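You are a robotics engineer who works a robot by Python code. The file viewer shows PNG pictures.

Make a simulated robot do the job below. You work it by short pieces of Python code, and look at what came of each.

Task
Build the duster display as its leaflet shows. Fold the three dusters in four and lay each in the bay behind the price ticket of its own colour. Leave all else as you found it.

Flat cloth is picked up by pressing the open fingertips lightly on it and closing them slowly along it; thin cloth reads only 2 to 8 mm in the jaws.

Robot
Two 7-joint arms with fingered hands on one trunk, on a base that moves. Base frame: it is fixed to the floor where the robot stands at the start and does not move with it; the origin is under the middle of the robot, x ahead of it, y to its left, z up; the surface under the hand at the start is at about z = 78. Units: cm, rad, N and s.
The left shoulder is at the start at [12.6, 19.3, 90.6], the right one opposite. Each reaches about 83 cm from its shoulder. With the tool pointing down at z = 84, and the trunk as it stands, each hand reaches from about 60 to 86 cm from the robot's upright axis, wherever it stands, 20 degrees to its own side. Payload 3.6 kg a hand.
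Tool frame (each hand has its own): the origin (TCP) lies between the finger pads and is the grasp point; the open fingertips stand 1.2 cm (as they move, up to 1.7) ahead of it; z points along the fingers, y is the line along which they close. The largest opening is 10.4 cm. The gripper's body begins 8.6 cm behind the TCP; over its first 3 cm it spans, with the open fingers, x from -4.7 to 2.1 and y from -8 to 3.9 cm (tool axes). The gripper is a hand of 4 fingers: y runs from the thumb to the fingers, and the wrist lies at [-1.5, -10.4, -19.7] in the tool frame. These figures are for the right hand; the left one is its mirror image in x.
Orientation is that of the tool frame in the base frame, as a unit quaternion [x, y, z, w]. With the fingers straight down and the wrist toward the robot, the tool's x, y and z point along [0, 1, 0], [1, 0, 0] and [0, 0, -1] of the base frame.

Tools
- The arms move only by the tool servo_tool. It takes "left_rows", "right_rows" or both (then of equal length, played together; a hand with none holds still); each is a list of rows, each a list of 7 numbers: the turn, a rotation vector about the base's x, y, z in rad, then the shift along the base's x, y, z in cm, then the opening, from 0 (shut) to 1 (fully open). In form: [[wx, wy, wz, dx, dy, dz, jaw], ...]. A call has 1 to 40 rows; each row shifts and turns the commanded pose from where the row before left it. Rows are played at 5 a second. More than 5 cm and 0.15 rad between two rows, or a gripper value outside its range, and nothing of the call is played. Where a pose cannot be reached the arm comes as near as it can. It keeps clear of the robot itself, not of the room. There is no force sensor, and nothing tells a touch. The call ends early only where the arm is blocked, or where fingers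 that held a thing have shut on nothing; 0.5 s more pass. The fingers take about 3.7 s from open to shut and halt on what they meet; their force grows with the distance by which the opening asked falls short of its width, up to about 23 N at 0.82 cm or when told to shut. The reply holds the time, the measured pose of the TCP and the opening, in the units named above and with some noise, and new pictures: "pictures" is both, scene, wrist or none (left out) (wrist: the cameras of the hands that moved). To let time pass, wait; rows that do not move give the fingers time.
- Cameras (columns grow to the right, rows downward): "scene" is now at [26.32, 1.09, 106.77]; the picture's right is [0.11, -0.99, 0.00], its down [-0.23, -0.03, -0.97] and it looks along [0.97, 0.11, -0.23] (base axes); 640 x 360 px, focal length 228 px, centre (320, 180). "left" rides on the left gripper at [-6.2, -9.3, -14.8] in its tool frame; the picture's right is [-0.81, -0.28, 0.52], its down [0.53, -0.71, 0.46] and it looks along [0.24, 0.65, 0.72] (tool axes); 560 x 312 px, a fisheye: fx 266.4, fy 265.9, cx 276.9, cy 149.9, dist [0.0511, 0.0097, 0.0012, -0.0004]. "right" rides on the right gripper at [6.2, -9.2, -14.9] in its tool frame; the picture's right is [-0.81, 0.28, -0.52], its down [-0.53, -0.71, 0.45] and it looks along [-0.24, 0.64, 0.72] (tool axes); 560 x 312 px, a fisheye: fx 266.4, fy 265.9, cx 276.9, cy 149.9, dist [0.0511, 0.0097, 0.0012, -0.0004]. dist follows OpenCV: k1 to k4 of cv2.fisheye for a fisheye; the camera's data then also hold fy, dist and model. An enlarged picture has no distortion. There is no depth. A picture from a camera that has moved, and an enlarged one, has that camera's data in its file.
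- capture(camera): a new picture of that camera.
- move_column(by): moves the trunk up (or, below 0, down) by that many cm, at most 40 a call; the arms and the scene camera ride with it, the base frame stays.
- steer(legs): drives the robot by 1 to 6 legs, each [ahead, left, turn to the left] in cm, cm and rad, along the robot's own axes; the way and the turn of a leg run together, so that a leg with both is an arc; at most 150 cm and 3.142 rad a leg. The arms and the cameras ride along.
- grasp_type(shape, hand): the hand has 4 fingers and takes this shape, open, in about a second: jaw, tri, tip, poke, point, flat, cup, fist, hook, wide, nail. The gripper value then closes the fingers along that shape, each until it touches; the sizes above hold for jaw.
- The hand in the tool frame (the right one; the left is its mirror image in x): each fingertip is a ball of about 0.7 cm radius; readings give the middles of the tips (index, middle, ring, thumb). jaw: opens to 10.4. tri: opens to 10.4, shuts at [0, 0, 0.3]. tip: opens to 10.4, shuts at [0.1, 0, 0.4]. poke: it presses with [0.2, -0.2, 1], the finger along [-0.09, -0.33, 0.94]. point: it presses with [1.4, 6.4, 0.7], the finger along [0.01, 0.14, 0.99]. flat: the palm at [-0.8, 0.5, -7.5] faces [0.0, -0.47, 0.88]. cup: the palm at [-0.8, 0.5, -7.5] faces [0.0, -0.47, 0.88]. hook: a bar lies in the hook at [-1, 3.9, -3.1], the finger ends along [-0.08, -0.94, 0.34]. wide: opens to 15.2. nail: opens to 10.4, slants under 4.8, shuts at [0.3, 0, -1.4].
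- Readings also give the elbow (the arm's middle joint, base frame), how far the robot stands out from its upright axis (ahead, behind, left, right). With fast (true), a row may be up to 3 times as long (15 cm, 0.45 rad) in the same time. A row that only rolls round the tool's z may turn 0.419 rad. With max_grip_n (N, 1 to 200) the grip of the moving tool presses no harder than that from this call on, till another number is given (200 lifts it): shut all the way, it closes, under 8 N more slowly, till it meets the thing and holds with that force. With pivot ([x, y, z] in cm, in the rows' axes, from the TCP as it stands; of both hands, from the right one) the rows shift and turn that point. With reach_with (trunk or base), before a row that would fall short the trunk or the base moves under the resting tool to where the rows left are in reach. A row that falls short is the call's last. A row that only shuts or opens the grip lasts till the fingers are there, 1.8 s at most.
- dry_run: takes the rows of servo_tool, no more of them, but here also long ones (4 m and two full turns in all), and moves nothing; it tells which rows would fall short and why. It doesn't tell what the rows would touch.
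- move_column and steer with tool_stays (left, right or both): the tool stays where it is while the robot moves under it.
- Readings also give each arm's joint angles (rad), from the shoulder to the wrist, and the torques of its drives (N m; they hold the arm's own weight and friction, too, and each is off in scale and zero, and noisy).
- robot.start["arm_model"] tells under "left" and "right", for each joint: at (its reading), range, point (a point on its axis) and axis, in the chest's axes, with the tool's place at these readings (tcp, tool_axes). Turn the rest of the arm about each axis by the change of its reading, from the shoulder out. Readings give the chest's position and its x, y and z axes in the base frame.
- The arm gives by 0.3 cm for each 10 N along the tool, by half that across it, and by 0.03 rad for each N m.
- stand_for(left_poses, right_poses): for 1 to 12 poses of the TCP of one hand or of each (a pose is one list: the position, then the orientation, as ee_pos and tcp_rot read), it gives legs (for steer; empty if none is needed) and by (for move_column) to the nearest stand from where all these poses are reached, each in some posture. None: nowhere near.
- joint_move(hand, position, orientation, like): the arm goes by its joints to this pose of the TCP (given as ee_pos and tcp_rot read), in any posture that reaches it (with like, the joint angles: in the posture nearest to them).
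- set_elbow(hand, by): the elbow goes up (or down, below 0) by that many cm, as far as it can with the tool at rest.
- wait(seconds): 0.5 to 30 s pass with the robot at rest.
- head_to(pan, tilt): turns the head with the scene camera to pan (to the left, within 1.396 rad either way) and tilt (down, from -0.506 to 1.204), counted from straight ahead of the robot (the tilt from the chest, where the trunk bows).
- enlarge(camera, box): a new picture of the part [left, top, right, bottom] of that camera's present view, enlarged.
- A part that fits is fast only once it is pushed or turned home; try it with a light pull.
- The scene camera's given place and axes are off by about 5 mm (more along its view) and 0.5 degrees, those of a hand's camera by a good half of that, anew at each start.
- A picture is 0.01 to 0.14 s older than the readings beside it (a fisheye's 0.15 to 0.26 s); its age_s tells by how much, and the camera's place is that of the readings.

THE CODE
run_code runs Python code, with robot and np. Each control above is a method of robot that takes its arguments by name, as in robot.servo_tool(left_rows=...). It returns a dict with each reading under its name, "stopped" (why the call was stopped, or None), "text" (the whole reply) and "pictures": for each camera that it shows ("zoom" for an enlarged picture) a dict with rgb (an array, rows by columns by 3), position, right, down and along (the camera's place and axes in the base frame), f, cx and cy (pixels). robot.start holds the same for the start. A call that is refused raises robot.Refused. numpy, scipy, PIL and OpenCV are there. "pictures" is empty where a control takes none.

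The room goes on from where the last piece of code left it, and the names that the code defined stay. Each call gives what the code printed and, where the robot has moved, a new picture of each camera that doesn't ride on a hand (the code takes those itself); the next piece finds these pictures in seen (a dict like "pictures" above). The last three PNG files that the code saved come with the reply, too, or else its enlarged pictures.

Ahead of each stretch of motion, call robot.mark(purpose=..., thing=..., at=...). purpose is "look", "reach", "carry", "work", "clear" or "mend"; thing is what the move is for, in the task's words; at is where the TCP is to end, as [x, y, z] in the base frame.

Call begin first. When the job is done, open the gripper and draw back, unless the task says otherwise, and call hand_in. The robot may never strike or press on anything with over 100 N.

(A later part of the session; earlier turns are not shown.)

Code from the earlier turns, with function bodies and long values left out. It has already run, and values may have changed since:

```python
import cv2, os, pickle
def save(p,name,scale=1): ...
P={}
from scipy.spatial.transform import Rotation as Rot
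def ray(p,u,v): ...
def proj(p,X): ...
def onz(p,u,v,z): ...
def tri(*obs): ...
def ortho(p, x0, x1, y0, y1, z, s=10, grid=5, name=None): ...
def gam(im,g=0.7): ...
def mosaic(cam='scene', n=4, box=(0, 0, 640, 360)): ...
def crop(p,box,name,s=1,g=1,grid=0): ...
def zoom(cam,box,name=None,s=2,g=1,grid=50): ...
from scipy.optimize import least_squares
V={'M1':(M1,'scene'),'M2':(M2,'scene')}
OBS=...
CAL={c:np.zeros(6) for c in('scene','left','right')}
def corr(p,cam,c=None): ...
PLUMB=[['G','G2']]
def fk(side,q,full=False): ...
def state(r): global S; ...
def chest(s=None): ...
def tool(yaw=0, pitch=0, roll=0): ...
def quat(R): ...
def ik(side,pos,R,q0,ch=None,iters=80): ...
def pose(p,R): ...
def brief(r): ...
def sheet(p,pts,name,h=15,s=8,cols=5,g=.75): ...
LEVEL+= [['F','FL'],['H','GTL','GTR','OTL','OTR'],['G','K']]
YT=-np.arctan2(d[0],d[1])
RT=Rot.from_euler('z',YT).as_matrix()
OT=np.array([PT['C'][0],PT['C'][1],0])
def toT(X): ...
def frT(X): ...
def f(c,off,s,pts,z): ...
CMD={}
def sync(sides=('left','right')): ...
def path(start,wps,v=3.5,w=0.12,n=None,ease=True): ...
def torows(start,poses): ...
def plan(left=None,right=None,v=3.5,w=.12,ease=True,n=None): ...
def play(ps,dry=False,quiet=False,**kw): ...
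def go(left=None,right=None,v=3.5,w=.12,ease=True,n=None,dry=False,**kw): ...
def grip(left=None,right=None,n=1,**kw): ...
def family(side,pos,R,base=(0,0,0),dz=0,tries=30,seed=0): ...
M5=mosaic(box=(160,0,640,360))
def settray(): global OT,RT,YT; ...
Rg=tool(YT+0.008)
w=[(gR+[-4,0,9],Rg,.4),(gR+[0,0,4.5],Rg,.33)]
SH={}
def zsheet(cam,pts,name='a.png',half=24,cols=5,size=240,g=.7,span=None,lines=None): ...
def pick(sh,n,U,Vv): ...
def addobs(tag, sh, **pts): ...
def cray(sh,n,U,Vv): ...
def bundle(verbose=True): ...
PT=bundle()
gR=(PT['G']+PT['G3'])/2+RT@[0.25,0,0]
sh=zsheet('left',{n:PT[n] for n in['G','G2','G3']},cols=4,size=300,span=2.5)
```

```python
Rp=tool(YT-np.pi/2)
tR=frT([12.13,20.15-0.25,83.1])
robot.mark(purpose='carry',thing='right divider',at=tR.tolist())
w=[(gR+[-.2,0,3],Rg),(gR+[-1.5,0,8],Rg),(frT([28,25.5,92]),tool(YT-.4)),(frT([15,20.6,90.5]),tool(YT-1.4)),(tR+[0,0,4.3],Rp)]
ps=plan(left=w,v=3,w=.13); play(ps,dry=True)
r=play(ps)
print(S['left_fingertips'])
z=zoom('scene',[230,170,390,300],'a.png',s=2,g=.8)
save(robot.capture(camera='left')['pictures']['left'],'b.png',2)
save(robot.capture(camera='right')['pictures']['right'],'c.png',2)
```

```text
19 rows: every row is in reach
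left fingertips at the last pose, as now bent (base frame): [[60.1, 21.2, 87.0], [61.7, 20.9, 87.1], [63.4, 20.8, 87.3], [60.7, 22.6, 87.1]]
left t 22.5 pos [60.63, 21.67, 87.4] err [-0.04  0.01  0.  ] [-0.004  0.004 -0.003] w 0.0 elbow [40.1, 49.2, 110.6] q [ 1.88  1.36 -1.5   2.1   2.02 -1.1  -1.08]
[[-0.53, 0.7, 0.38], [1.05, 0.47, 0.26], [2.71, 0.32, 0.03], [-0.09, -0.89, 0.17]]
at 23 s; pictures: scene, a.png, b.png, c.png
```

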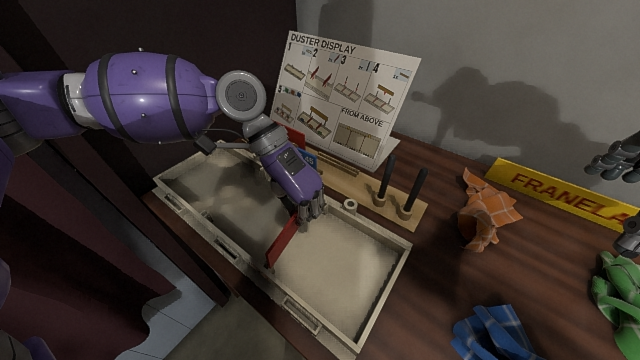

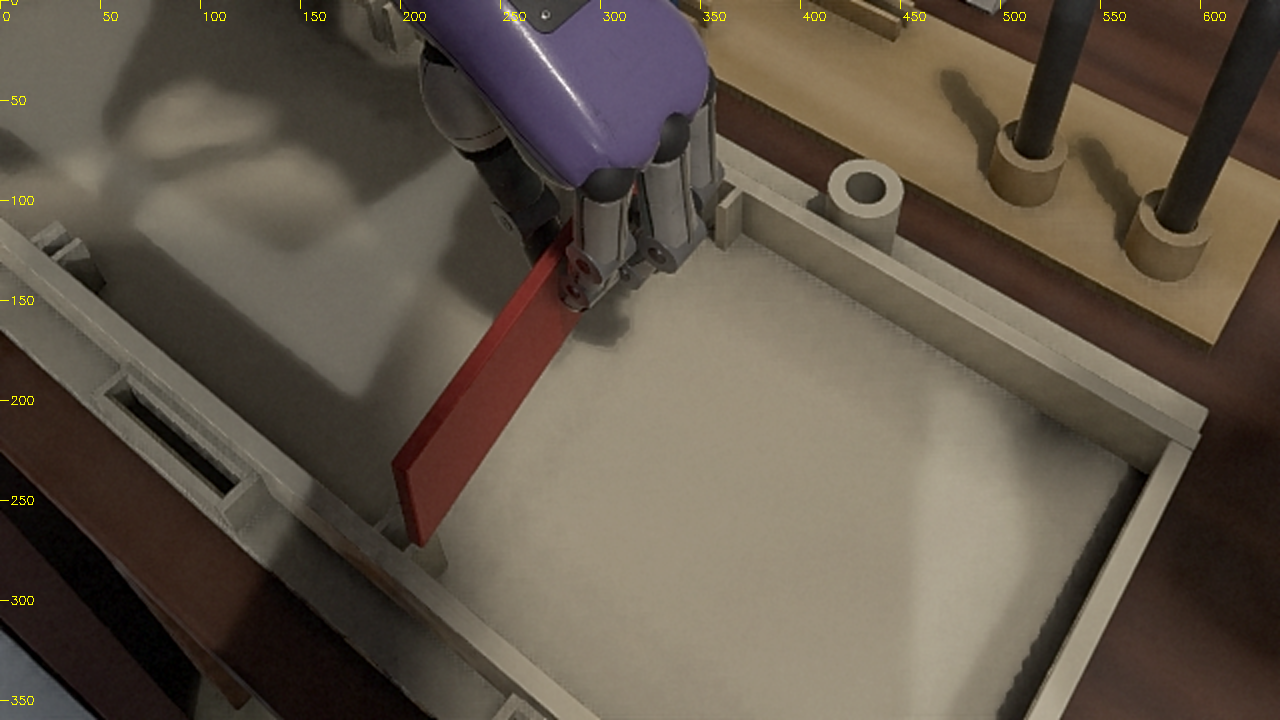

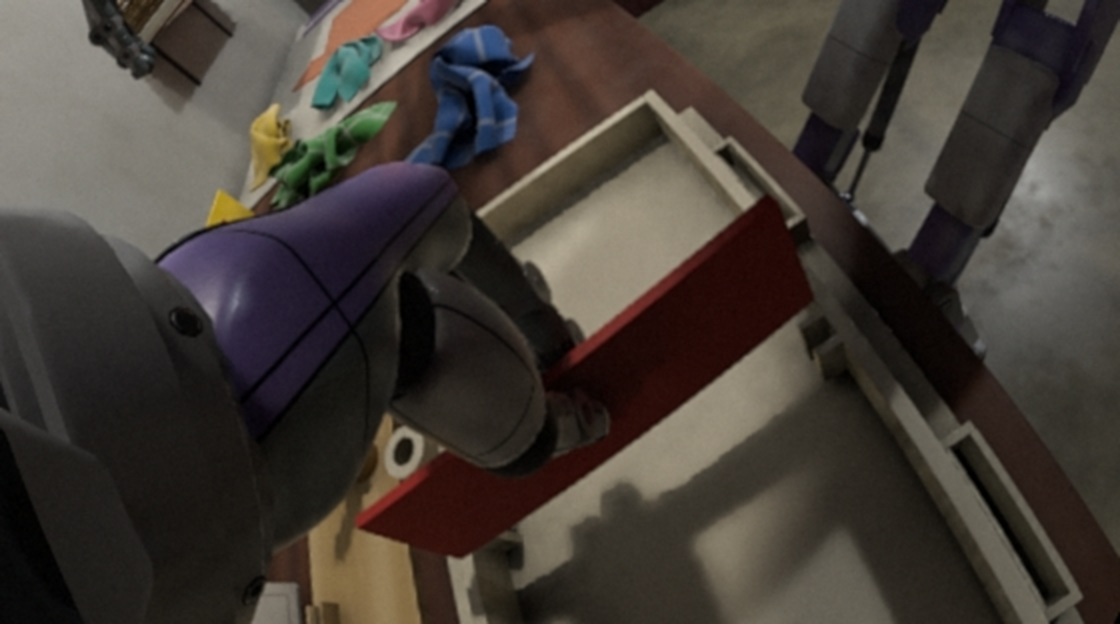

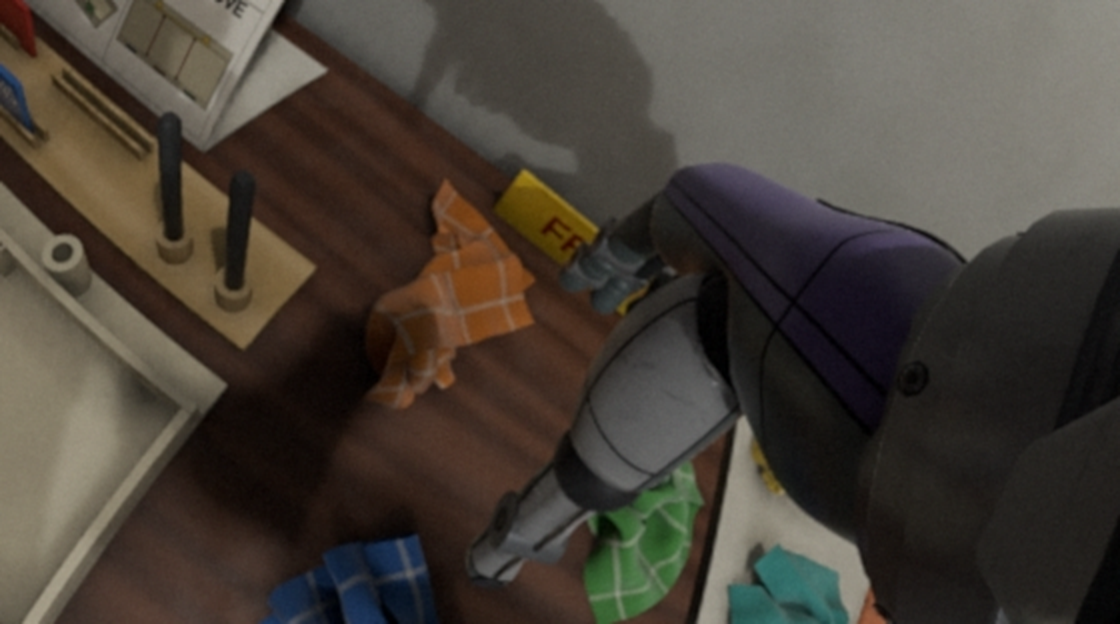

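```python
from scipy.ndimage import map_coordinates, gaussian_filter
from scipy.spatial import ConvexHull
import itertools
SG=np.array(list(itertools.product([-1,1],repeat=3)),float)
def corners(c,R,dims): return c+(SG*np.array(dims)/2)@R.T
def views_of(cam,Xs,pad=12,minw=None):
    base=robot.capture(camera=cam)['pictures'][cam]; cb=corr(base,cam); H,W=base['rgb'].shape[:2]
    uv=proj(cb,Xs); lo=np.maximum(uv.min(0)-pad,0); hi=np.minimum(uv.max(0)+pad,[W,H])
    if (hi-lo).min()<10: return []
    z=robot.enlarge(camera=cam,box=[int(lo[0]),int(lo[1]),int(hi[0]),int(hi[1])])['pictures']['zoom']
    return [corr(z,cam)]
def score(rgb,col):
    a=gaussian_filter(rgb.astype(float),(1,1,0)); r_,g_,b_=a[...,0],a[...,1],a[...,2]; t=a.sum(-1)+30
    if col=='red': return (r_-1.0*np.maximum(g_,b_))/t
    if col=='blue': return (b_-r_)/t
    if col=='green': return (g_-r_)/t
    if col=='orange': return (r_-b_)/t
    if col=='yellow': return (g_-b_)/t
def fitbox(views,c,R,dims,col,ranges=(1.2,.8,.4,.2,.12),thr=.08,inmin=.1,name='a.png',free_dims=False,prior=(3,.3)):
    Ss=[score(v['rgb'],col) for v in views]; c0=np.array(c,float); R0=R.copy(); x=np.zeros(9)
    def un(x): return c0+x[:3],Rot.from_rotvec(x[3:6]).as_matrix()@R0,np.array(dims)+x[6:9]
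    for rg in ranges:
        c,R,dm=un(x); M=[]
        for vi,(v,Sc) in enumerate(zip(views,Ss)):
            C=corners(c,R,dm); uv=proj(v,C); hull=ConvexHull(uv).vertices; cen=uv.mean(0); H,W=Sc.shape
            for i,j in zip(hull,np.roll(hull,-1)):
                L=np.linalg.norm(C[i]-C[j]); d=uv[j]-uv[i]
                if np.linalg.norm(d)<6: continue
                nr=np.array([d[1],-d[0]])/np.linalg.norm(d)
                if nr@(uv[i]-cen)<0: nr=-nr
                for t in(np.linspace(.2/L,1-.2/L,int(L*3)) if L>1 else [.5]):
                    sg=SG[i]*(1-t)+SG[j]*t; X=c+R@(sg*dm/2); p=proj(v,X); dep=(X-v['position'])@v['along']
                    k=max(3,int(rg*v['f']/dep)); ks=np.arange(-k-3,k+3.1,.5); q=p+ks[:,None]*nr
                    if dep<1 or q.min()<1 or q[:,0].max()>W-1 or q[:,1].max()>H-1: continue
                    s=map_coordinates(Sc,[q[:,1]-.5,q[:,0]-.5],order=1); g=s[:-12]-s[12:]; b=np.argmax(g)
                    if g[b]<thr or s[b]<inmin or b in(0,len(g)-1): continue
                    seg=s[b:b+13]; wgt=np.maximum(seg[:-1]-seg[1:],0); off=(wgt*(ks[b:b+12]+.25)).sum()/wgt.sum()
                    M.append((vi,sg,p+off*nr,nr,dep/v['f']))
        vi_=np.array([m[0] for m in M]); sg_=np.array([m[1] for m in M]); pq=np.array([m[2] for m in M]); nr_=np.array([m[3] for m in M]); sc=np.array([m[4] for m in M])
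        def res(x):
            c,R,dm=un(x); X=c+(sg_*dm/2)@R.T; e=np.zeros(len(M))
            for vi,v in enumerate(views):
                m=vi_==vi
                if m.any(): e[m]=((proj(v,X[m])-pq[m])*nr_[m]).sum(1)*sc[m]
            return np.r_[e/max(.03,rg/6),x[:3]/prior[0],x[3:6]/prior[1],x[6:9]/(.1 if free_dims else .001)]
        s=least_squares(res,x,loss='cauchy'); x=s.x
    c,R,dm=un(x); e=s.fun[:len(M)]*max(.03,rg/6); ims=[]
    for vi,v in enumerate(views):
        im=gam(v['rgb'],.7).copy(); C=corners(c,R,dm); uv=proj(v,C)
        for i in range(8):
            for j in range(i):
                if np.abs(SG[i]-SG[j]).sum()==2: cv2.line(im,tuple(np.round((uv[i]-.5)*16).astype(int).tolist()),tuple(np.round((uv[j]-.5)*16).astype(int).tolist()),(0,255,255),1,cv2.LINE_AA,4)
        for m,ee in zip(M,e):
            if m[0]==vi: cv2.circle(im,tuple(m[2].astype(int).tolist()),2,(0,255,0) if abs(ee)<.06 else (255,0,255),-1)
        ims.append(cv2.resize(im,None,fx=560/im.shape[0],fy=560/im.shape[0]) if im.shape[0]!=560 else im)
    save(np.hstack(ims),name)
    print('fit: n',np.bincount(vi_),'median err',np.median(np.abs(e)).round(3),'dims',dm.round(2))
    return c,R,dm
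def toolpose(side): return np.array(S[side+'_ee_pos']),Rot.from_quat(S[side+'_tcp_rot']).as_matrix()
DD=[18.75,.5,5.97]
def initfit(obs,c,R,dims):
    def res(x):
        R2=Rot.from_rotvec(x[3:]).as_matrix()@R
        return np.concatenate([(proj(v,c+x[:3]+R2@(np.array(sg)*dims/2))-uv)/v['f']*300 for v,sg,uv in obs]+[x[:3]/3,x[3:]/.3])
    s=least_squares(res,np.zeros(6)); print(s.fun.round(1)); return c+s.x[:3],Rot.from_rotvec(s.x[3:]).as_matrix()@R
cl=corr(robot.capture(camera='left')['pictures']['left'],'left'); cz=corr(z,'scene')
c,R=initfit([(cl,(-1,1,1),(384,100)),(cl,(-1,1,-1),(406,149)),(cl,(1,1,1),(180,263.5)),(cl,(1,1,-1),(231,278)),(cz,(-1,1,1),(196,231)),(cz,(-1,-1,-1),(212,273))],frT([12.1,20.15,86.1]),RT,np.array(DD))
C=corners(c,R,DD)
vs=views_of('scene',C)+views_of('left',C[:4])+views_of('left',C[4:])
c,R,dm=fitbox(vs,c,R,DD,'red',ranges=(.4,.2,.12),free_dims=True)
print(toT(c),Rot.from_matrix(RT.T@R).as_rotvec().round(3)); print(toT(corners(c,R,dm)))
```

```text
[ 0.6  0.  -0.8 -0.  -0.6 -0.4  0.8  0.4  0.5 -0.6 -0.4  0.4  0.  -0.1 -0.   0.3  0.   0.4]
fit: n [61 28 34] median err 0.011 dims [18.7   0.48  5.96]
[11.9  20.06 86.14] [ 0.09  -0.012  0.151]
[[ 2.71 18.69 82.98]
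 [ 2.68 18.15 88.92]
 [ 2.64 19.17 83.03]
 [ 2.61 18.63 88.96]
 [21.19 21.49 83.33]
 [21.17 20.95 89.26]
 [21.12 21.97 83.37]
 [21.09 21.43 89.3 ]]
at 23 s; pictures: none, as the robot has not moved
```

```python
def aim(side,c,R,ct,Rt):
    """commanded tool pose that takes the held part from (c,R) to (ct,Rt)"""
    dR=Rt@R.T; p,Rc,_=CMD[side]
    return ct+dR@(p-c),dR@Rc
p,Rn=aim('left',c,R,frT([12.13,20.15,82.0+.5+2.98]),RT)
r=go(left=[(p,Rn)],v=1,w=.06)
c,R=frT([12.13,20.15,85.48]),RT
C=corners(c,R,DD); vs=views_of('scene',C)+views_of('left',C[:4])+views_of('left',C[4:])
DD=[18.7,.5,5.96]
c,R,dm=fitbox(vs,c,R,DD,'red',ranges=(.6,.3,.12))
print(toT(c),Rot.from_matrix(RT.T@R).as_rotvec().round(3)); print(toT(corners(c,R,dm))[[0,2,4,6]])
def slotlines(vc,zt=82.0):
    L=[]
    for u0,u1 in((2.62,3.8),(21.65,20.5)):
        for s in(-1,1):
            a=[frT([u0,vc+s*.88,zt]),frT([u1,vc+s*.88,zt]),frT([u1,vc+s*.88,79]),frT([u1,vc+s*.32,79]),frT([u1,vc+s*.32,zt-.4])]
            L+=list(zip(a,a[1:]))
        L.append((frT([u0,vc-3,zt]),frT([u0,vc+3,zt])))
    return L
pts={'front':frT([3,20.15,81.5]),'back':frT([21.2,20.15,81.5])}
zsheet('left',pts,'b.png',size=600,span=5,lines=slotlines(20.15))
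zsheet('scene',pts,'c.png',size=600,span=5,lines=slotlines(20.15));
```

```text
left t 23.7 pos [60.93, 21.79, 86.81] err [ 0.02 -0.02  0.07] [-0.003 -0.001  0.001] w 0.0 elbow [41.2, 48.8, 109.9] q [ 1.83  1.32 -1.48  1.99  2.15 -1.18 -1.33]
fit: n [106  27  35] median err 0.014 dims [18.7   0.5   5.96]
[12.38 20.1  85.56] [0.004 0.004 0.013]
[[ 3.02 19.74 82.61]
 [ 3.02 20.24 82.62]
 [21.72 19.98 82.54]
 [21.72 20.48 82.55]]
at 24 s; pictures: scene, b.png, c.png
```

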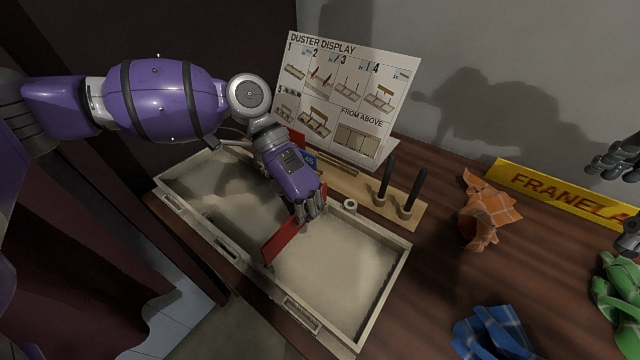

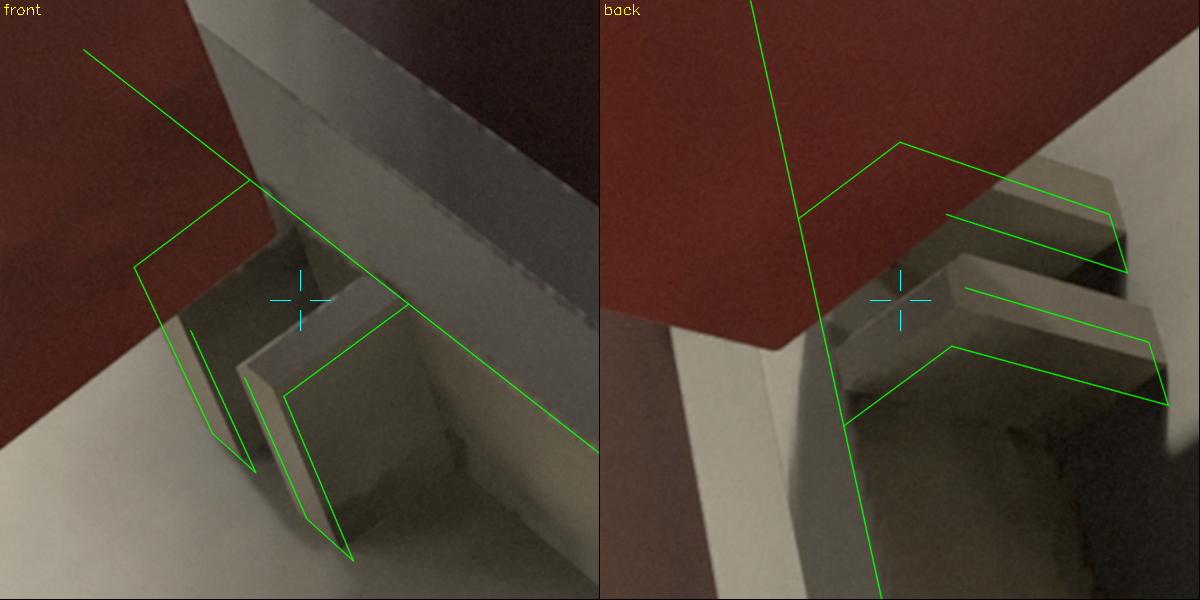

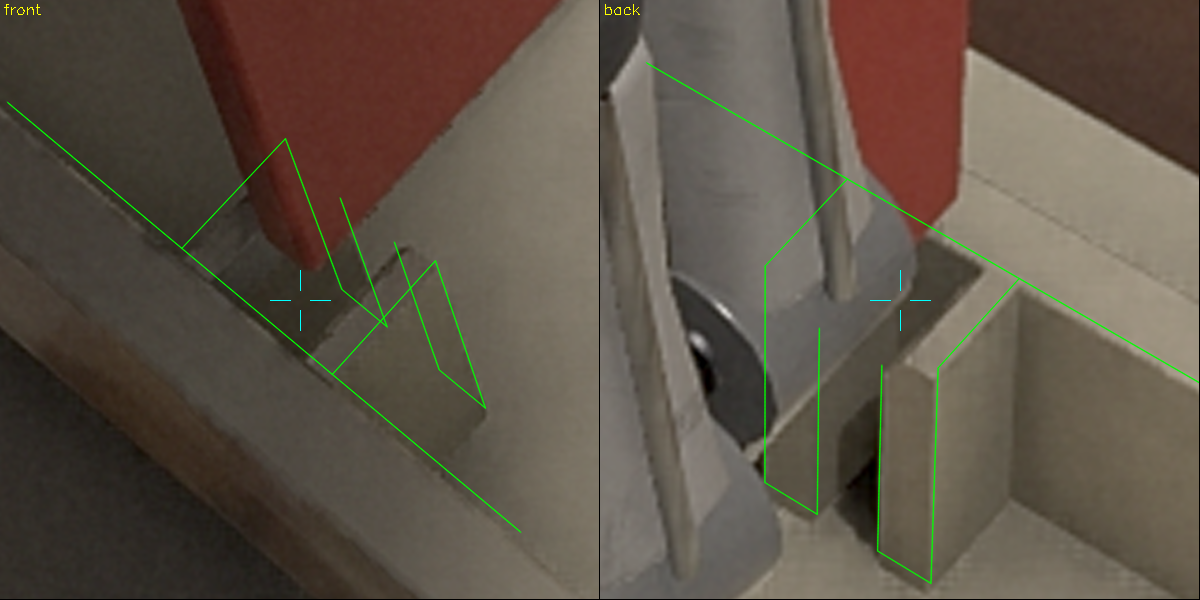

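```python
for i,(m1,m2,m4) in enumerate([((315,650),(448,701),(836,695)),((333,653),(474,698),(853,699)),((353,659),(502,692),(873,707)),((372,662),(526,690),(890,711))]):
    n='RB%d'%(i+1); OBS['M1'][n]=(1080+m1[0]/2,250+m1[1]/2); OBS['M2'][n]=(m2[0]/1.5,370+m2[1]/1.5); OBS['M4'][n]=(900+m4[0]/2.5,500+m4[1]/2.5)
    PT[n]=frT([20.5,[21.05,20.5,19.82,19.27][i],79])
LEVEL.append(['RB1','RB2','RB3','RB4','C'])
sh=zsheet('left',{n:PT[n] for n in['A','C','T3FR','T3BR','T2FR','T2BR','F','RB1','RB2','RB3','E','B']},cols=4,size=300,span=3)
```

```text
at 24 s; pictures: a.png
```

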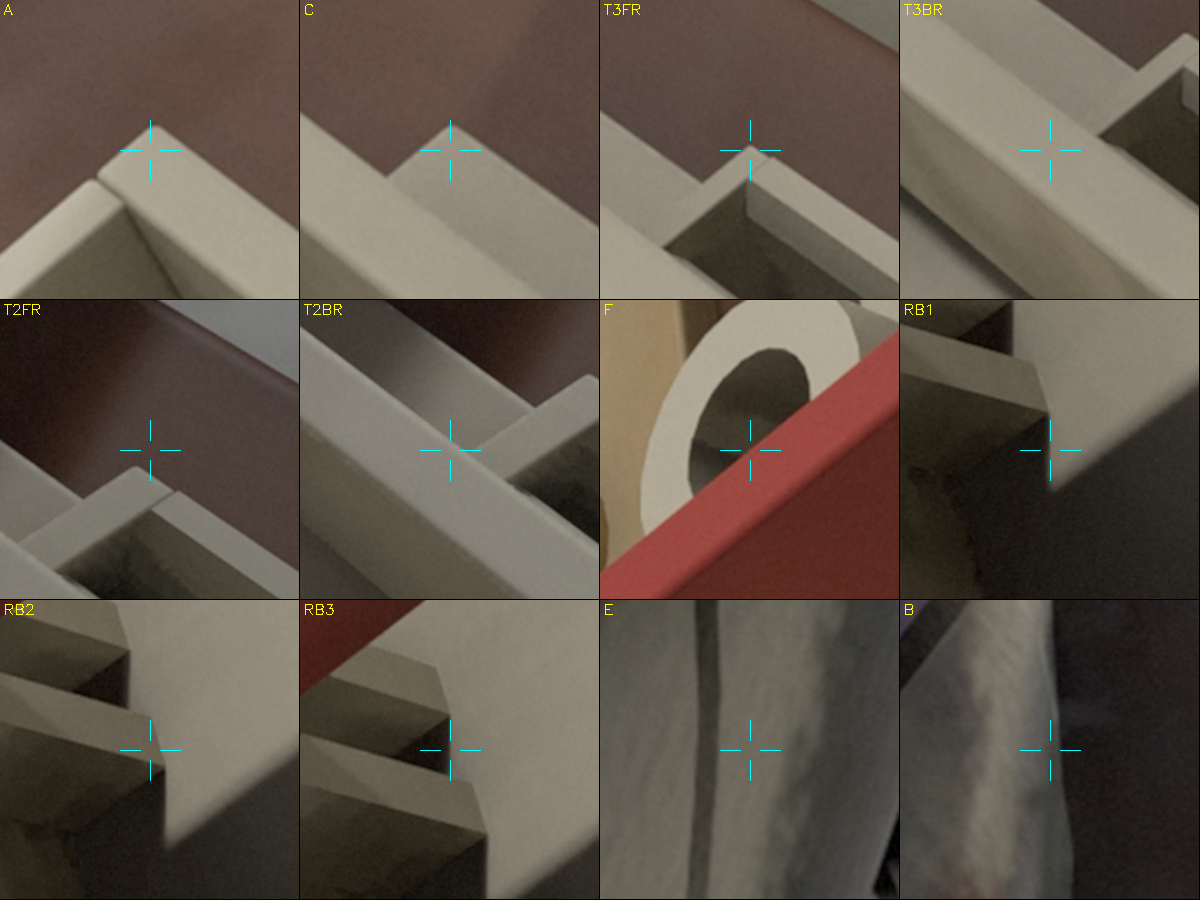

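```python
addobs('L2',sh,A=(155,124),C=(450,122),T3FR=(750,145),T2FR=(135,466),RB1=(1048,414),RB2=(151,714),RB3=(448,716))
PT=bundle(); settray(); print(YT,OT)
for n in ['A','B','F','FL','RB1','RB2','RB3','RB4','C','T3FR','T3FL','T1FL','T2FR','K','P1','P2']: print(n,toT(PT[n]),end='; ')
print()
C=corners(c,R,DD); vs=views_of('scene',C)+views_of('left',C[:4])+views_of('left',C[4:])
c,R,dm=fitbox(vs,c,R,DD,'red',ranges=(.6,.3,.12),free_dims=True)
print(toT(c),Rot.from_matrix(RT.T@R).as_rotvec().round(3)); print(toT(corners(c,R,dm))[[0,2,4,6]])
pts={'front':frT([3,20.15,81.5]),'back':frT([21.2,20.15,81.5])}
zsheet('left',pts,'b.png',size=600,span=5,lines=slotlines(20.15));
```

```text
cost 64.0 389 [('M1', 'K', array([-0.21,  0.03])), ('M1', 'LTR', array([0.13, 0.03])), ('M2', 'H', array([-0.11, -0.  ])), ('M2', 'LBR', array([ 0.21, -0.02])), ('L0a', 'P1', array([-0.15,  0.04])), ('L0c', 'T1FR', array([-0.03, -0.14])), ('R0b', 'T3BL', array([0.14, 0.02])), ('M5', 'H', array([ 0.12, -0.04])), ('L1', 'H', array([ 0.06, -0.08])), ('L2', 'A', array([-0.06,  0.13])), ('L2', 'T2FR', array([ 0.07, -0.2 ]))]
scene [-0.262   0.1094  1.2312 -0.0028 -0.0016 -0.0059] [0.04  0.125 0.075 0.001 0.001 0.   ]
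left [-0.2786  0.091  -0.0762  0.0009 -0.0052  0.0007] [0.094 0.075 0.09  0.001 0.002 0.001]
right [ 0.12    0.0402 -0.2665 -0.001  -0.0007  0.0048] [0.127 0.126 0.122 0.002 0.002 0.002]
-0.08461658647735024 [46.77030124  2.85320027  0.        ]
A [ 1.86 -0.01 82.  ]; B [22.37  0.02 81.98]; F [24.02 14.89 82.99]; FL [23.99 44.81 83.  ]; RB1 [20.37 20.92 79.11]; RB2 [20.37 20.36 79.1 ]; RB3 [20.37 19.71 79.11]; RB4 [20.36 19.17 79.1 ]; C [ 0.    0.   79.09]; T3FR [ 0.08  6.49 80.85]; T3FL [ 0.11 13.99 80.85]; T1FL [ 0.05 52.99 80.85]; T2FR [ 0.14 26.06 80.82]; K [36.36 38.4  84.75]; P1 [31.53 10.87 93.76]; P2 [31.6   4.42 93.76]; 
fit: n [106  27  33] median err 0.014 dims [18.79  0.5   5.97]
[12.53 20.11 85.42] [0.005 0.007 0.012]
[[ 3.11 19.76 82.5 ]
 [ 3.11 20.27 82.5 ]
 [21.9  19.98 82.37]
 [21.9  20.49 82.38]]
at 24 s; pictures: b.png
```

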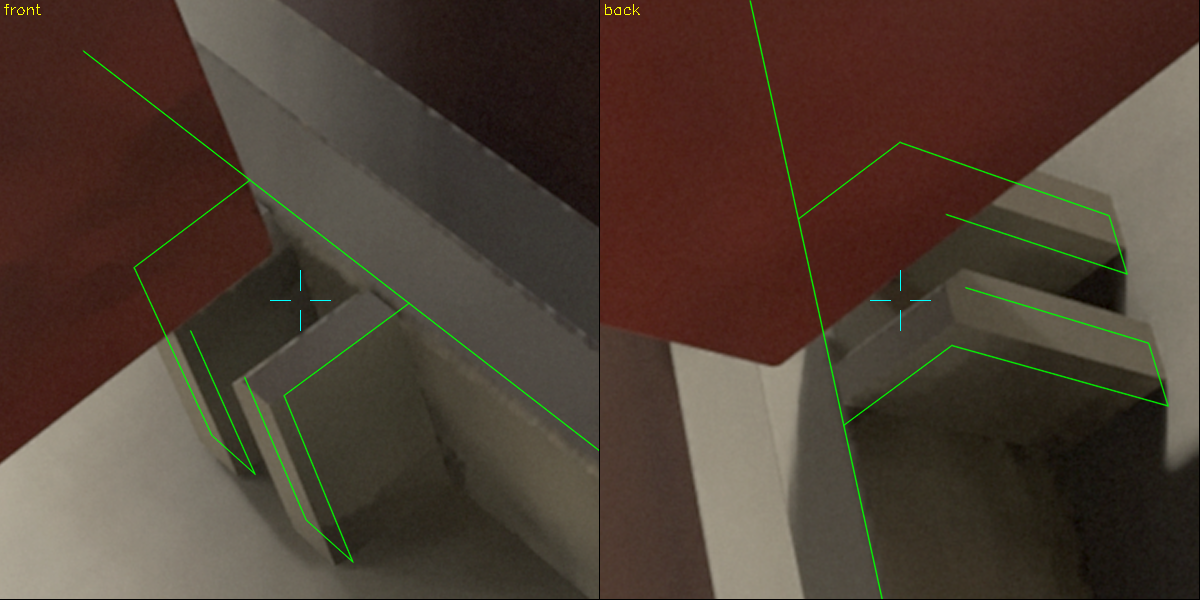

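```python
del OBS['L2']; PT=bundle(False); settray(); print(YT,OT)
r=robot.wait(seconds=0.5); state(r); print(S['t'],S['left_ee_pos'],S['left_fingertips'])
sh=zsheet('left',{n:PT[n] for n in['A','C','T3FR','T2FR','F','RB1','RB2','RB3']},cols=4,size=300,span=3)
C=corners(c,R,DD); vs=views_of('scene',C)+views_of('left',C[:4])+views_of('left',C[4:])
c,R,dm=fitbox(vs,c,R,DD,'red',ranges=(.6,.3,.12),free_dims=True,name='c.png')
print(toT(c),Rot.from_matrix(RT.T@R).as_rotvec().round(3)); print(toT(corners(c,R,dm))[[0,2,4,6]])
pts={'front':frT([3,20.15,81.5]),'back':frT([21.2,20.15,81.5])}
zsheet('left',pts,'b.png',size=600,span=5,lines=slotlines(20.15));
```

```text
-0.08424859788869996 [46.8833587   2.87988371  0.        ]
24.2 [60.92, 21.78, 86.79] [[-0.58, 0.58, 0.37], [1.08, 0.48, 0.32], [2.7, 0.43, 0.01], [-0.09, -0.89, 0.17]]
fit: n [107  28  33] median err 0.02 dims [18.78  0.55  5.93]
[12.45 20.1  85.57] [ 0.002  0.021 -0.026]
[[ 3.   20.07 82.8 ]
 [ 3.01 20.62 82.8 ]
 [21.77 19.58 82.41]
 [21.78 20.13 82.41]]
at 24 s; pictures: scene, a.png, b.png
```

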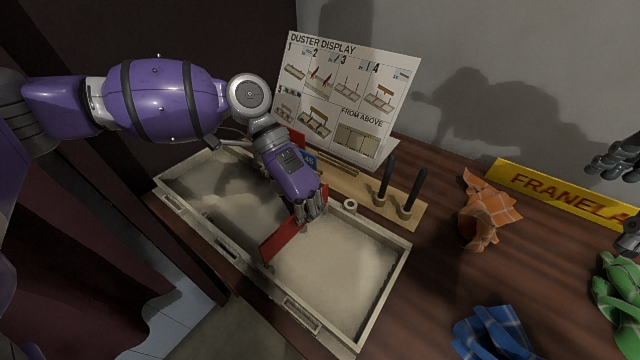

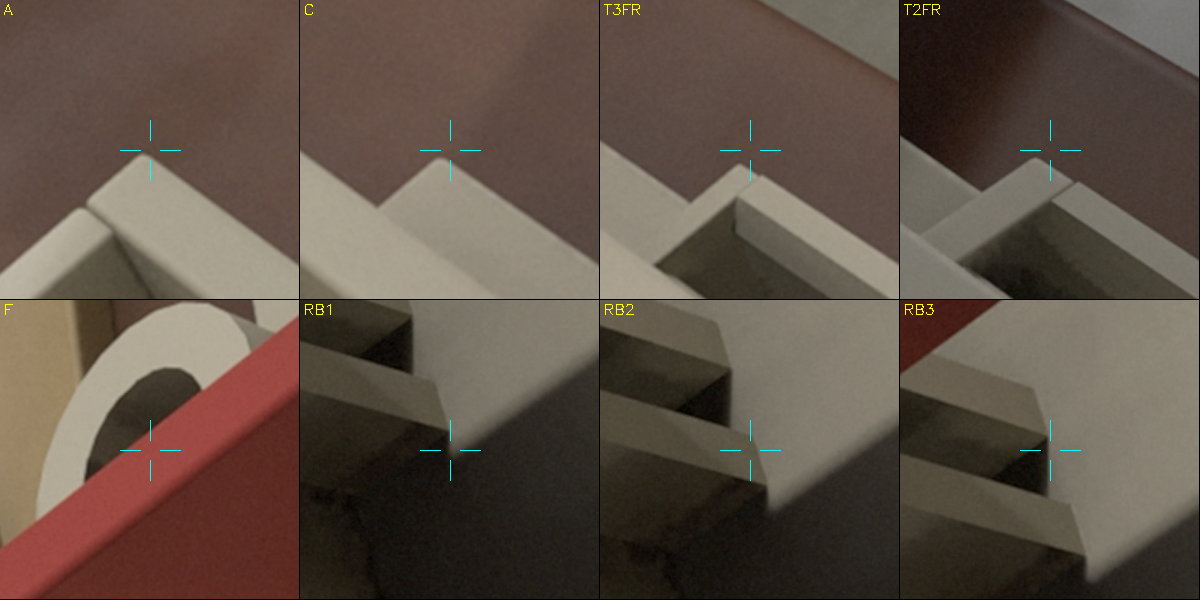

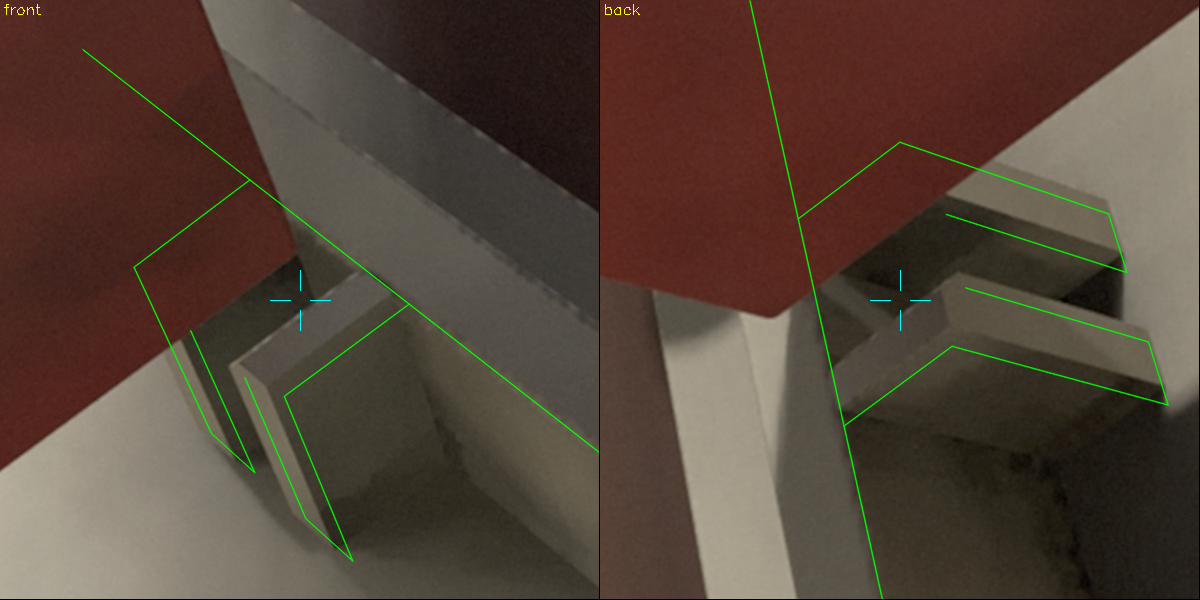

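```python
addobs('L2',sh,A=(143,152),C=(441,156),T3FR=(739,163),T2FR=(1035,156),RB1=(447,428),RB2=(752,433),RB3=(1047,436))
PT=bundle(); settray(); print(YT,OT)
for n in ['A','B','F','FL','RB1','RB2','RB3','RB4','C','T3FR','T3FL','T1FL','T2FR']: print(n,toT(PT[n]),end='; ')
print()
def measure(col,dims,c,R,cams=('scene','left'),ranges=(.6,.3,.12),**kw):
    C=corners(c,R,dims); vs=[]
    for cam in cams:
        vs+=views_of(cam,C) if cam=='scene' or dims[0]<10 else views_of(cam,C[:4])+views_of(cam,C[4:])
    c,R,dm=fitbox(vs,c,R,dims,col,ranges=ranges,**kw)
    print(' centre',toT(c),'rot',Rot.from_matrix(RT.T@R).as_rotvec().round(3))
    return c,R
c,R=measure('red',DD,c,R)
r=robot.wait(seconds=1); state(r); print(S['t'],S['left_ee_pos'],S['left_fingertips'])
c,R=measure('red',DD,c,R); print(toT(corners(c,R,DD))[[0,2,4,6]])
```

```text
cost 56.7 389 [('M1', 'K', array([-0.22,  0.03])), ('M1', 'LTR', array([0.12, 0.04])), ('M2', 'H', array([-0.12, -0.  ])), ('M2', 'LBR', array([ 0.2 , -0.02])), ('L0a', 'P1', array([-0.16,  0.05])), ('L0c', 'T1FR', array([-0.01, -0.12])), ('R0a', 'G2', array([-0.06,  0.14])), ('R0b', 'T3BL', array([0.14, 0.02])), ('M5', 'H', array([ 0.12, -0.05])), ('L1', 'H', array([ 0.08, -0.08]))]
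scene [-0.2204  0.0886  1.2467 -0.0026 -0.0017 -0.0058] [0.038 0.123 0.074 0.001 0.001 0.   ]
left [-0.2953  0.0262 -0.0682  0.0009 -0.0056  0.0017] [0.091 0.071 0.09  0.001 0.002 0.001]
right [ 0.1948  0.0159 -0.2216 -0.0009 -0.0012  0.0047] [0.128 0.126 0.121 0.002 0.002 0.002]
-0.08489351891467793 [46.88025026  2.82967717  0.        ]
A [ 1.83 -0.01 81.96]; B [22.35  0.01 81.96]; F [23.97 14.89 83.  ]; FL [23.94 44.86 83.  ]; RB1 [20.35 20.96 79.06]; RB2 [20.37 20.42 79.05]; RB3 [20.36 19.76 79.05]; RB4 [20.38 19.23 79.05]; C [ 0.    0.   79.01]; T3FR [ 0.04  6.49 80.82]; T3FL [ 0.05 14.   80.83]; T1FL [ 0.01 53.08 80.83]; T2FR [ 0.05 26.07 80.83]; 
fit: n [106  28  30] median err 0.014 dims [18.7   0.5   5.96]
 centre [12.37 20.1  85.49] rot [-0.004  0.022 -0.028]
25.2 [60.92, 21.79, 86.8] [[-0.58, 0.58, 0.37], [1.14, 0.59, 0.32], [2.7, 0.43, 0.01], [-0.09, -0.89, 0.17]]
fit: n [106  27  34] median err 0.011 dims [18.7   0.5   5.96]
 centre [12.38 20.09 85.48] rot [-0.     0.011 -0.027]
[[ 2.99 20.09 82.6 ]
 [ 3.   20.59 82.6 ]
 [21.68 19.6  82.39]
 [21.7  20.1  82.39]]
at 25 s; pictures: scene
```

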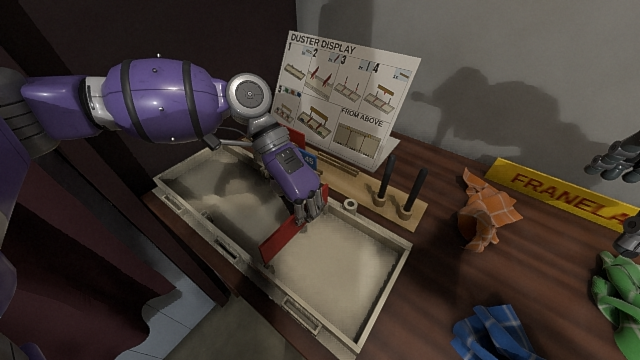

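```python
p,Rn=aim('left',c,R,frT([12.14,20.09,82.3+2.98]),RT)
r=go(left=[(p,Rn),(p+[0,0,-1.1],Rn)],v=.35,w=.02)
r=robot.wait(seconds=0.5); state(r)
c,R=measure('red',DD,frT([12.14,20.09,84.2]),RT); print(toT(corners(c,R,DD))[[0,2,4,6]])
pts={'front':frT([3,20.1,81.5]),'back':frT([21.2,20.1,81.5])}
zsheet('left',pts,'b.png',size=500,span=5);
```

```text
left t 26.8 pos [60.64, 21.79, 85.43] err [-0.02 -0.03 -0.02] [ 0.001  0.001 -0.005] w 0.0 elbow [40.8, 48.9, 109.7] q [ 1.8   1.33 -1.49  2.    2.13 -1.13 -1.34]
fit: n [105  23  31] median err 0.011 dims [18.7   0.5   5.96]
 centre [12.11 20.08 84.1 ] rot [ 0.002  0.005 -0.004]
[[ 2.74 19.88 81.17]
 [ 2.75 20.38 81.17]
 [21.44 19.8  81.07]
 [21.44 20.3  81.07]]
at 27 s; pictures: scene, b.png
```

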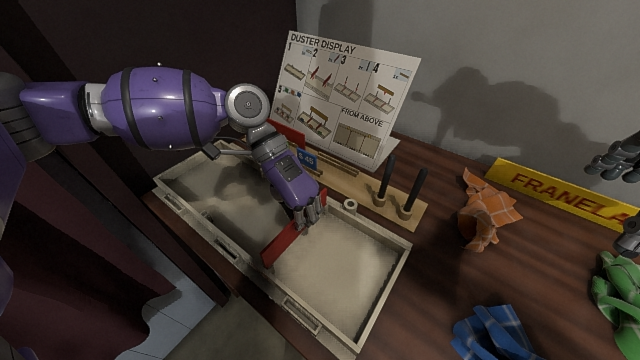

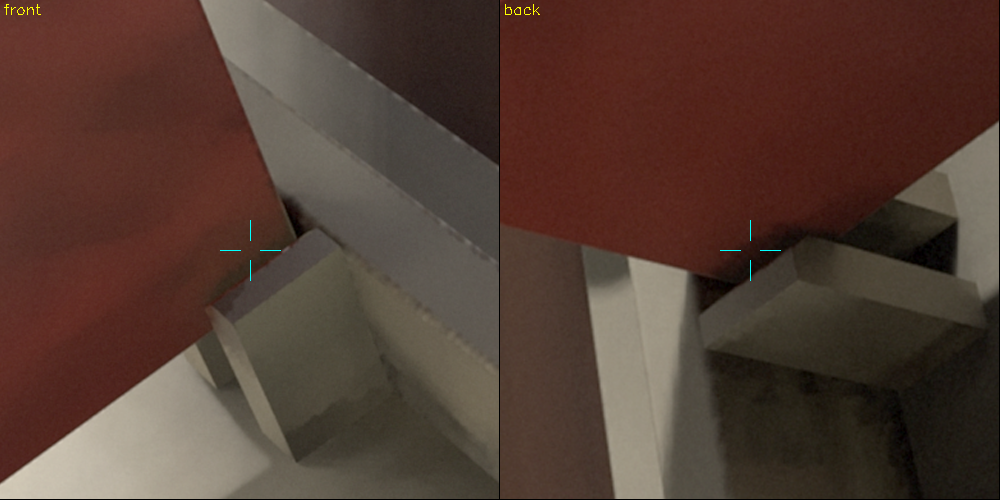

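```python
robot.mark(purpose='work',thing='right divider',at=(CMD['left'][0]+[0,0,-2.6]).tolist())
tq0=np.array(S['left_joint torques'])
r=go(left=[(CMD['left'][0]+[0,0,-2.6],)],v=.5)
r=robot.wait(seconds=0.5); state(r); print(S['left_ee_pos'],CMD['left'][0],np.array(S['left_joint torques'])-tq0,S['left_fingertips'])
c,R=measure('red',DD,frT([12.12,20.09,82.1]),RT,ranges=(.9,.5,.25,.12)); print(toT(corners(c,R,DD))[[0,2,4,6]])
zsheet('left',pts,'b.png',size=500,span=6);
```

```text
left t 28.8 pos [60.65, 21.77, 83.21] err [-0.01 -0.05  0.36] [-0.001 -0.003 -0.005] w 0.0 elbow [41.1, 48.7, 108.99] q [ 1.75  1.32 -1.51  1.98  2.11 -1.09 -1.38]
[60.65, 21.78, 83.21] [60.65788256 21.8229001  82.84739772] [-2.15  0.15 -1.8  -0.93 -0.88  0.18 -0.05] [[-0.58, 0.58, 0.37], [1.24, 0.45, 0.25], [2.76, 0.33, -0.06], [-0.02, -0.82, 0.24]]
fit: n [89 16 24] median err 0.013 dims [18.7   0.5   5.96]
 centre [12.15 20.08 81.94] rot [ 0.008 -0.001 -0.003]
[[ 2.8  19.88 78.95]
 [ 2.8  20.38 78.96]
 [21.5  19.82 78.97]
 [21.5  20.32 78.98]]
at 29 s; pictures: scene, b.png
```

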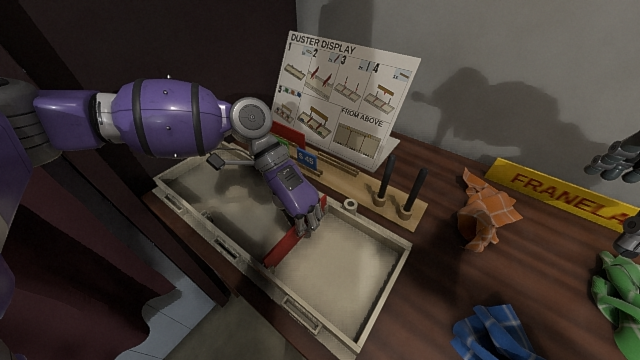

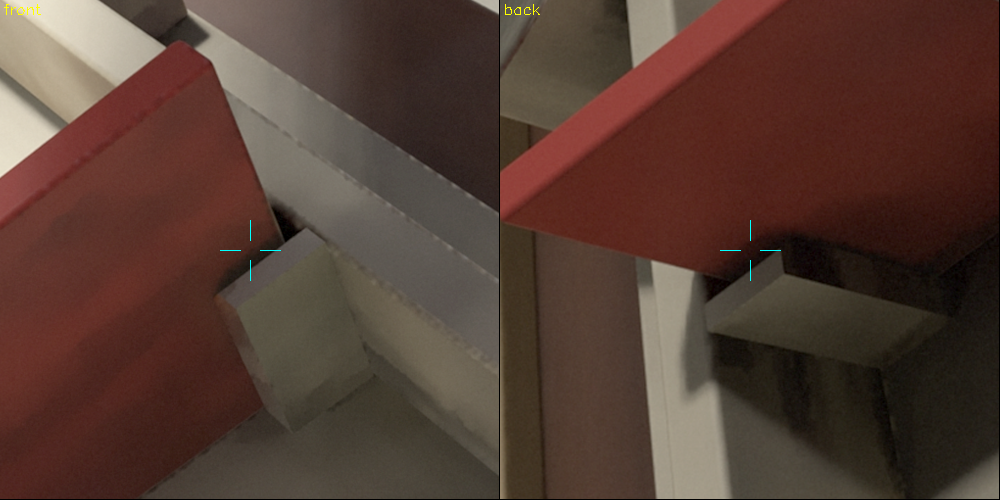

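```python
r=go(left=[(CMD['left'][0]+[0,0,.36+.2],)],v=.3)
r=robot.wait(seconds=0.5); state(r); print(S['left_ee_pos'],CMD['left'][0],np.array(S['left_joint torques'])-tq0,S['left_fingertips'])
c,R=measure('red',DD,c,R,ranges=(.4,.25,.12)); print(toT(corners(c,R,DD))[[0,2,4,6]])
zsheet('left',pts,'b.png',size=500,span=6);
```

```text
left t 30.3 pos [60.66, 21.81, 83.36] err [ 0.   -0.01 -0.05] [-0.001  0.001 -0.005] w 0.0 elbow [41.1, 48.7, 108.99] q [ 1.75  1.32 -1.5   1.98  2.11 -1.09 -1.37]
[60.67, 21.81, 83.38] [60.65788256 21.8229001  83.40739772] [ 0.32  0.46 -0.38 -0.18 -0.01  0.05  0.  ] [[-0.58, 0.58, 0.37], [1.29, 0.59, 0.36], [2.76, 0.33, -0.06], [-0.02, -0.82, 0.24]]
fit: n [89 17 25] median err 0.012 dims [18.7   0.5   5.96]
 centre [12.2  20.1  82.07] rot [-0.002 -0.006 -0.003]
[[ 2.87 19.88 79.04]
 [ 2.87 20.38 79.04]
 [21.56 19.82 79.15]
 [21.57 20.32 79.15]]
at 31 s; pictures: scene, b.png
```

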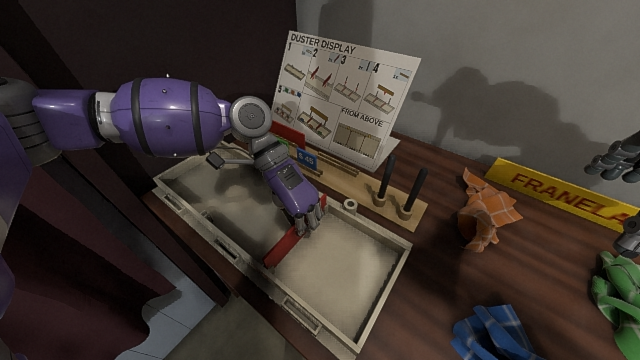

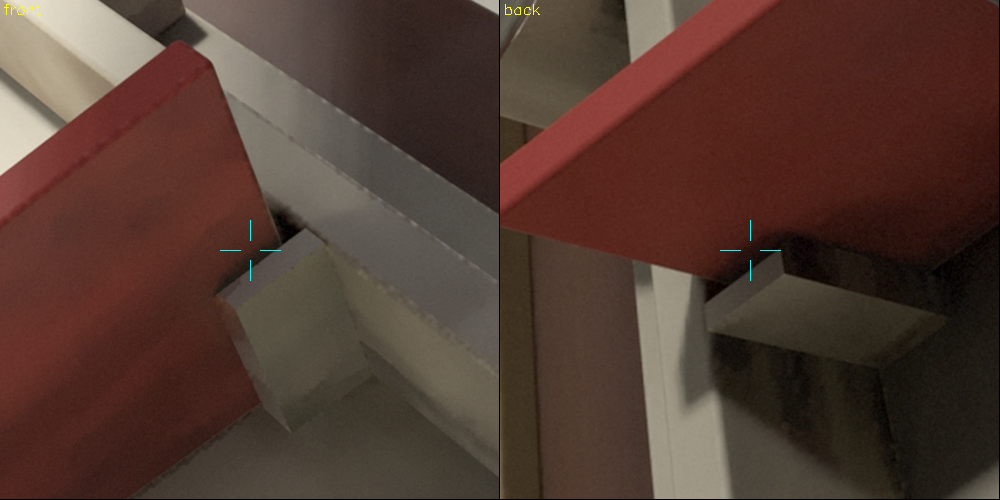

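```python
def zmove(side,z,v=.5,wait=.5,**kw):
    p=CMD[side][0].copy(); p[2]=z
    go(**{side:[(p,)]},v=v,quiet=True,**kw)
    if wait: state(robot.wait(seconds=wait))
    print('cmd z %.2f  meas %.2f  err'%(z,S[side+'_ee_pos'][2]),(np.array(S[side+'_ee_pos'])-p).round(2),'tq',(np.array(S[side+'_joint torques'])-tq0).round(1),'w',S[side+'_gripper_width'])
p=CMD['left'][0].copy()
go(left=[([p[0],p[1],84.6],)],v=.6,quiet=True)
zmove('left',82.25,v=.6)
c,R=measure('red',DD,c,R,ranges=(.4,.25,.12)); print(toT(corners(c,R,DD))[[0,2,4,6]],S['left_fingertips'])
zsheet('left',pts,'b.png',size=500,span=6);
```

```text
cmd z 82.25  meas 82.98  err [-0.02 -0.06  0.73] tq [-4.7  0.2 -3.9 -1.9 -1.9  0.2 -0.2] w 0.0
fit: n [88 17 23] median err 0.013 dims [18.7   0.5   5.96]
 centre [12.16 20.07 81.95] rot [ 0.    -0.001 -0.005]
[[ 2.81 19.86 78.96]
 [ 2.82 20.36 78.96]
 [21.51 19.78 78.98]
 [21.52 20.28 78.98]] [[-0.66, 0.56, 0.47], [1.18, 0.5, 0.32], [2.8, 0.25, -0.09], [0.05, -0.89, 0.17]]
at 33 s; pictures: scene, b.png
```

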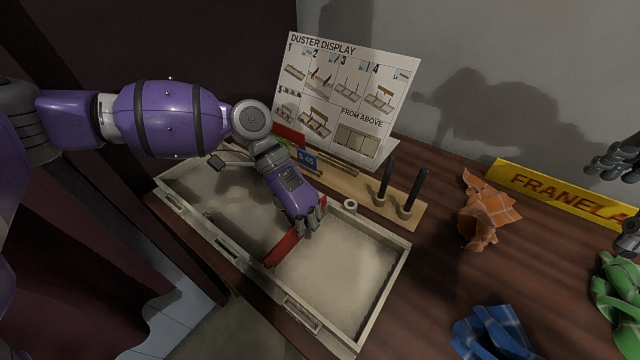

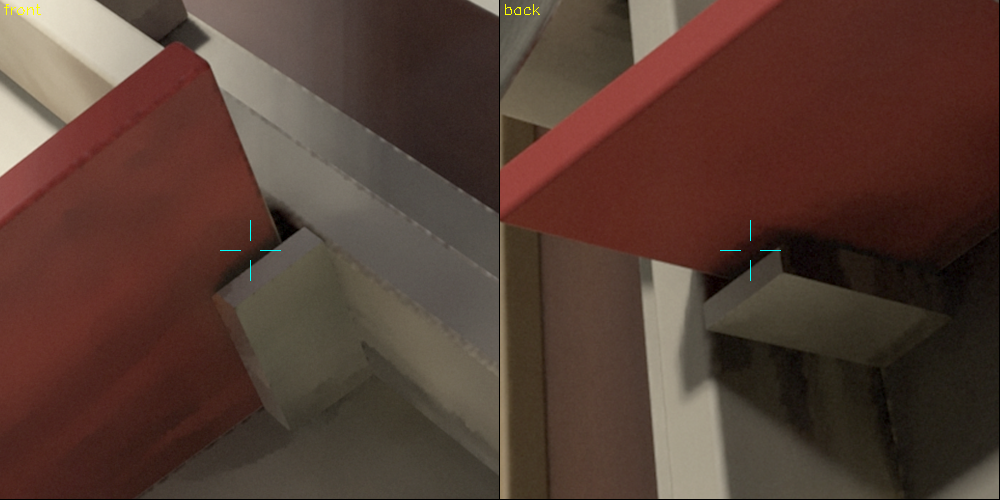

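```python
zmove('left',83.2,v=.5)
c,R=measure('red',DD,c,R,ranges=(.4,.25,.12)); print(toT(corners(c,R,DD))[[0,4]])
zmove('left',83.32,v=.5)
c,R=measure('red',DD,c,R,ranges=(.4,.25,.12)); print(toT(corners(c,R,DD))[[0,4]])
```

```text
cmd z 83.20  meas 83.15  err [ 0.   -0.05 -0.05] tq [ 0.6  0.4 -0.4  0.1 -0.1 -0.   0. ] w 0.0
fit: n [89 17 24] median err 0.012 dims [18.7   0.5   5.96]
 centre [12.21 20.1  82.01] rot [-0.006 -0.002 -0.004]
[[ 2.86 19.87 79.02]
 [21.56 19.79 79.05]]
cmd z 83.32  meas 83.33  err [ 0.   -0.05  0.01] tq [ 0.3  0.  -0.4 -0.3 -0.1  0.  -0. ] w 0.0
fit: n [90 17 23] median err 0.011 dims [18.7   0.5   5.96]
 centre [12.19 20.09 82.22] rot [-0.005 -0.002 -0.004]
[[ 2.85 19.86 79.22]
 [21.55 19.78 79.27]]
at 36 s; pictures: scene
```

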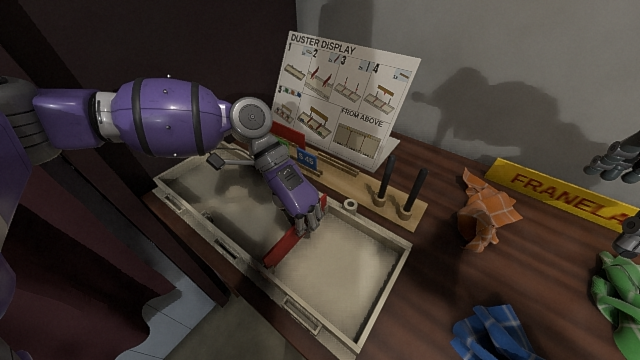

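```python
pt,Rt=toolpose('left')
relR=R.T@Rt; relp=R.T@(pt-c); print(relp)
p=CMD['left'][0].copy(); p[2]=82.85
go(left=[(p,)],v=.5,quiet=True)
robot.mark(purpose='clear',thing='right divider',at=(p+[0,0,6]).tolist())
grip(left=.28,quiet=True)
# second divider: same hold as the first one settled into
cK=frT([36.55,47.8,81.83]); RK=RT@Rot.from_euler('z',np.pi/2).as_matrix()
Rg2=RK@relR; g2=cK+RK@np.array([0.0,relp[1],1.25]); print(g2,Rot.from_matrix(Rg2@tool(YT).T).as_rotvec())
Rg2=tool(YT-.09,.08)
robot.mark(purpose='reach',thing='left divider',at=g2.tolist())
Rn=CMD['left'][1]
w=[(p+[0,0,4.5],Rn,.3),(frT([19,28,91]),tool(YT-1.2),.3),(frT([33,45,91]),tool(YT-.2,.08),.32),(g2+[0,0,4.5],Rg2,.32)]
ps=plan(left=w,v=3.5,w=.13); play(ps,dry=True); play(ps)
r=robot.wait(seconds=.5); state(r)
cK2,RK2=measure('red',DD,cK,RK,cams=('left','scene'),ranges=(.5,.3,.12))
```

```text
[-0.06542506 -0.05125116  1.10548261]
[87.40272745 47.35405733 83.08      ] [-0.00784497 -0.08468194 -0.12360453]
19 rows: every row is in reach
left fingertips at the last pose, as now bent (base frame): [[89.4, 46.4, 87.4], [89.7, 48.2, 87.4], [90.0, 49.7, 87.8], [85.2, 47.8, 87.2]]
left t 42.3 pos [87.39, 47.33, 87.58] err [-0.01 -0.02  0.  ] [-0.003  0.002  0.   ] w 3.08 elbow [47.6, 45.7, 109.9] q [ 1.94  1.1  -1.51  1.02  1.8  -0.76 -0.38]
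fit: n [ 30  32 107] median err 0.022 dims [18.7   0.5   5.96]
 centre [36.51 47.8  81.85] rot [-0.003 -0.005  1.571]
at 43 s; pictures: scene
```

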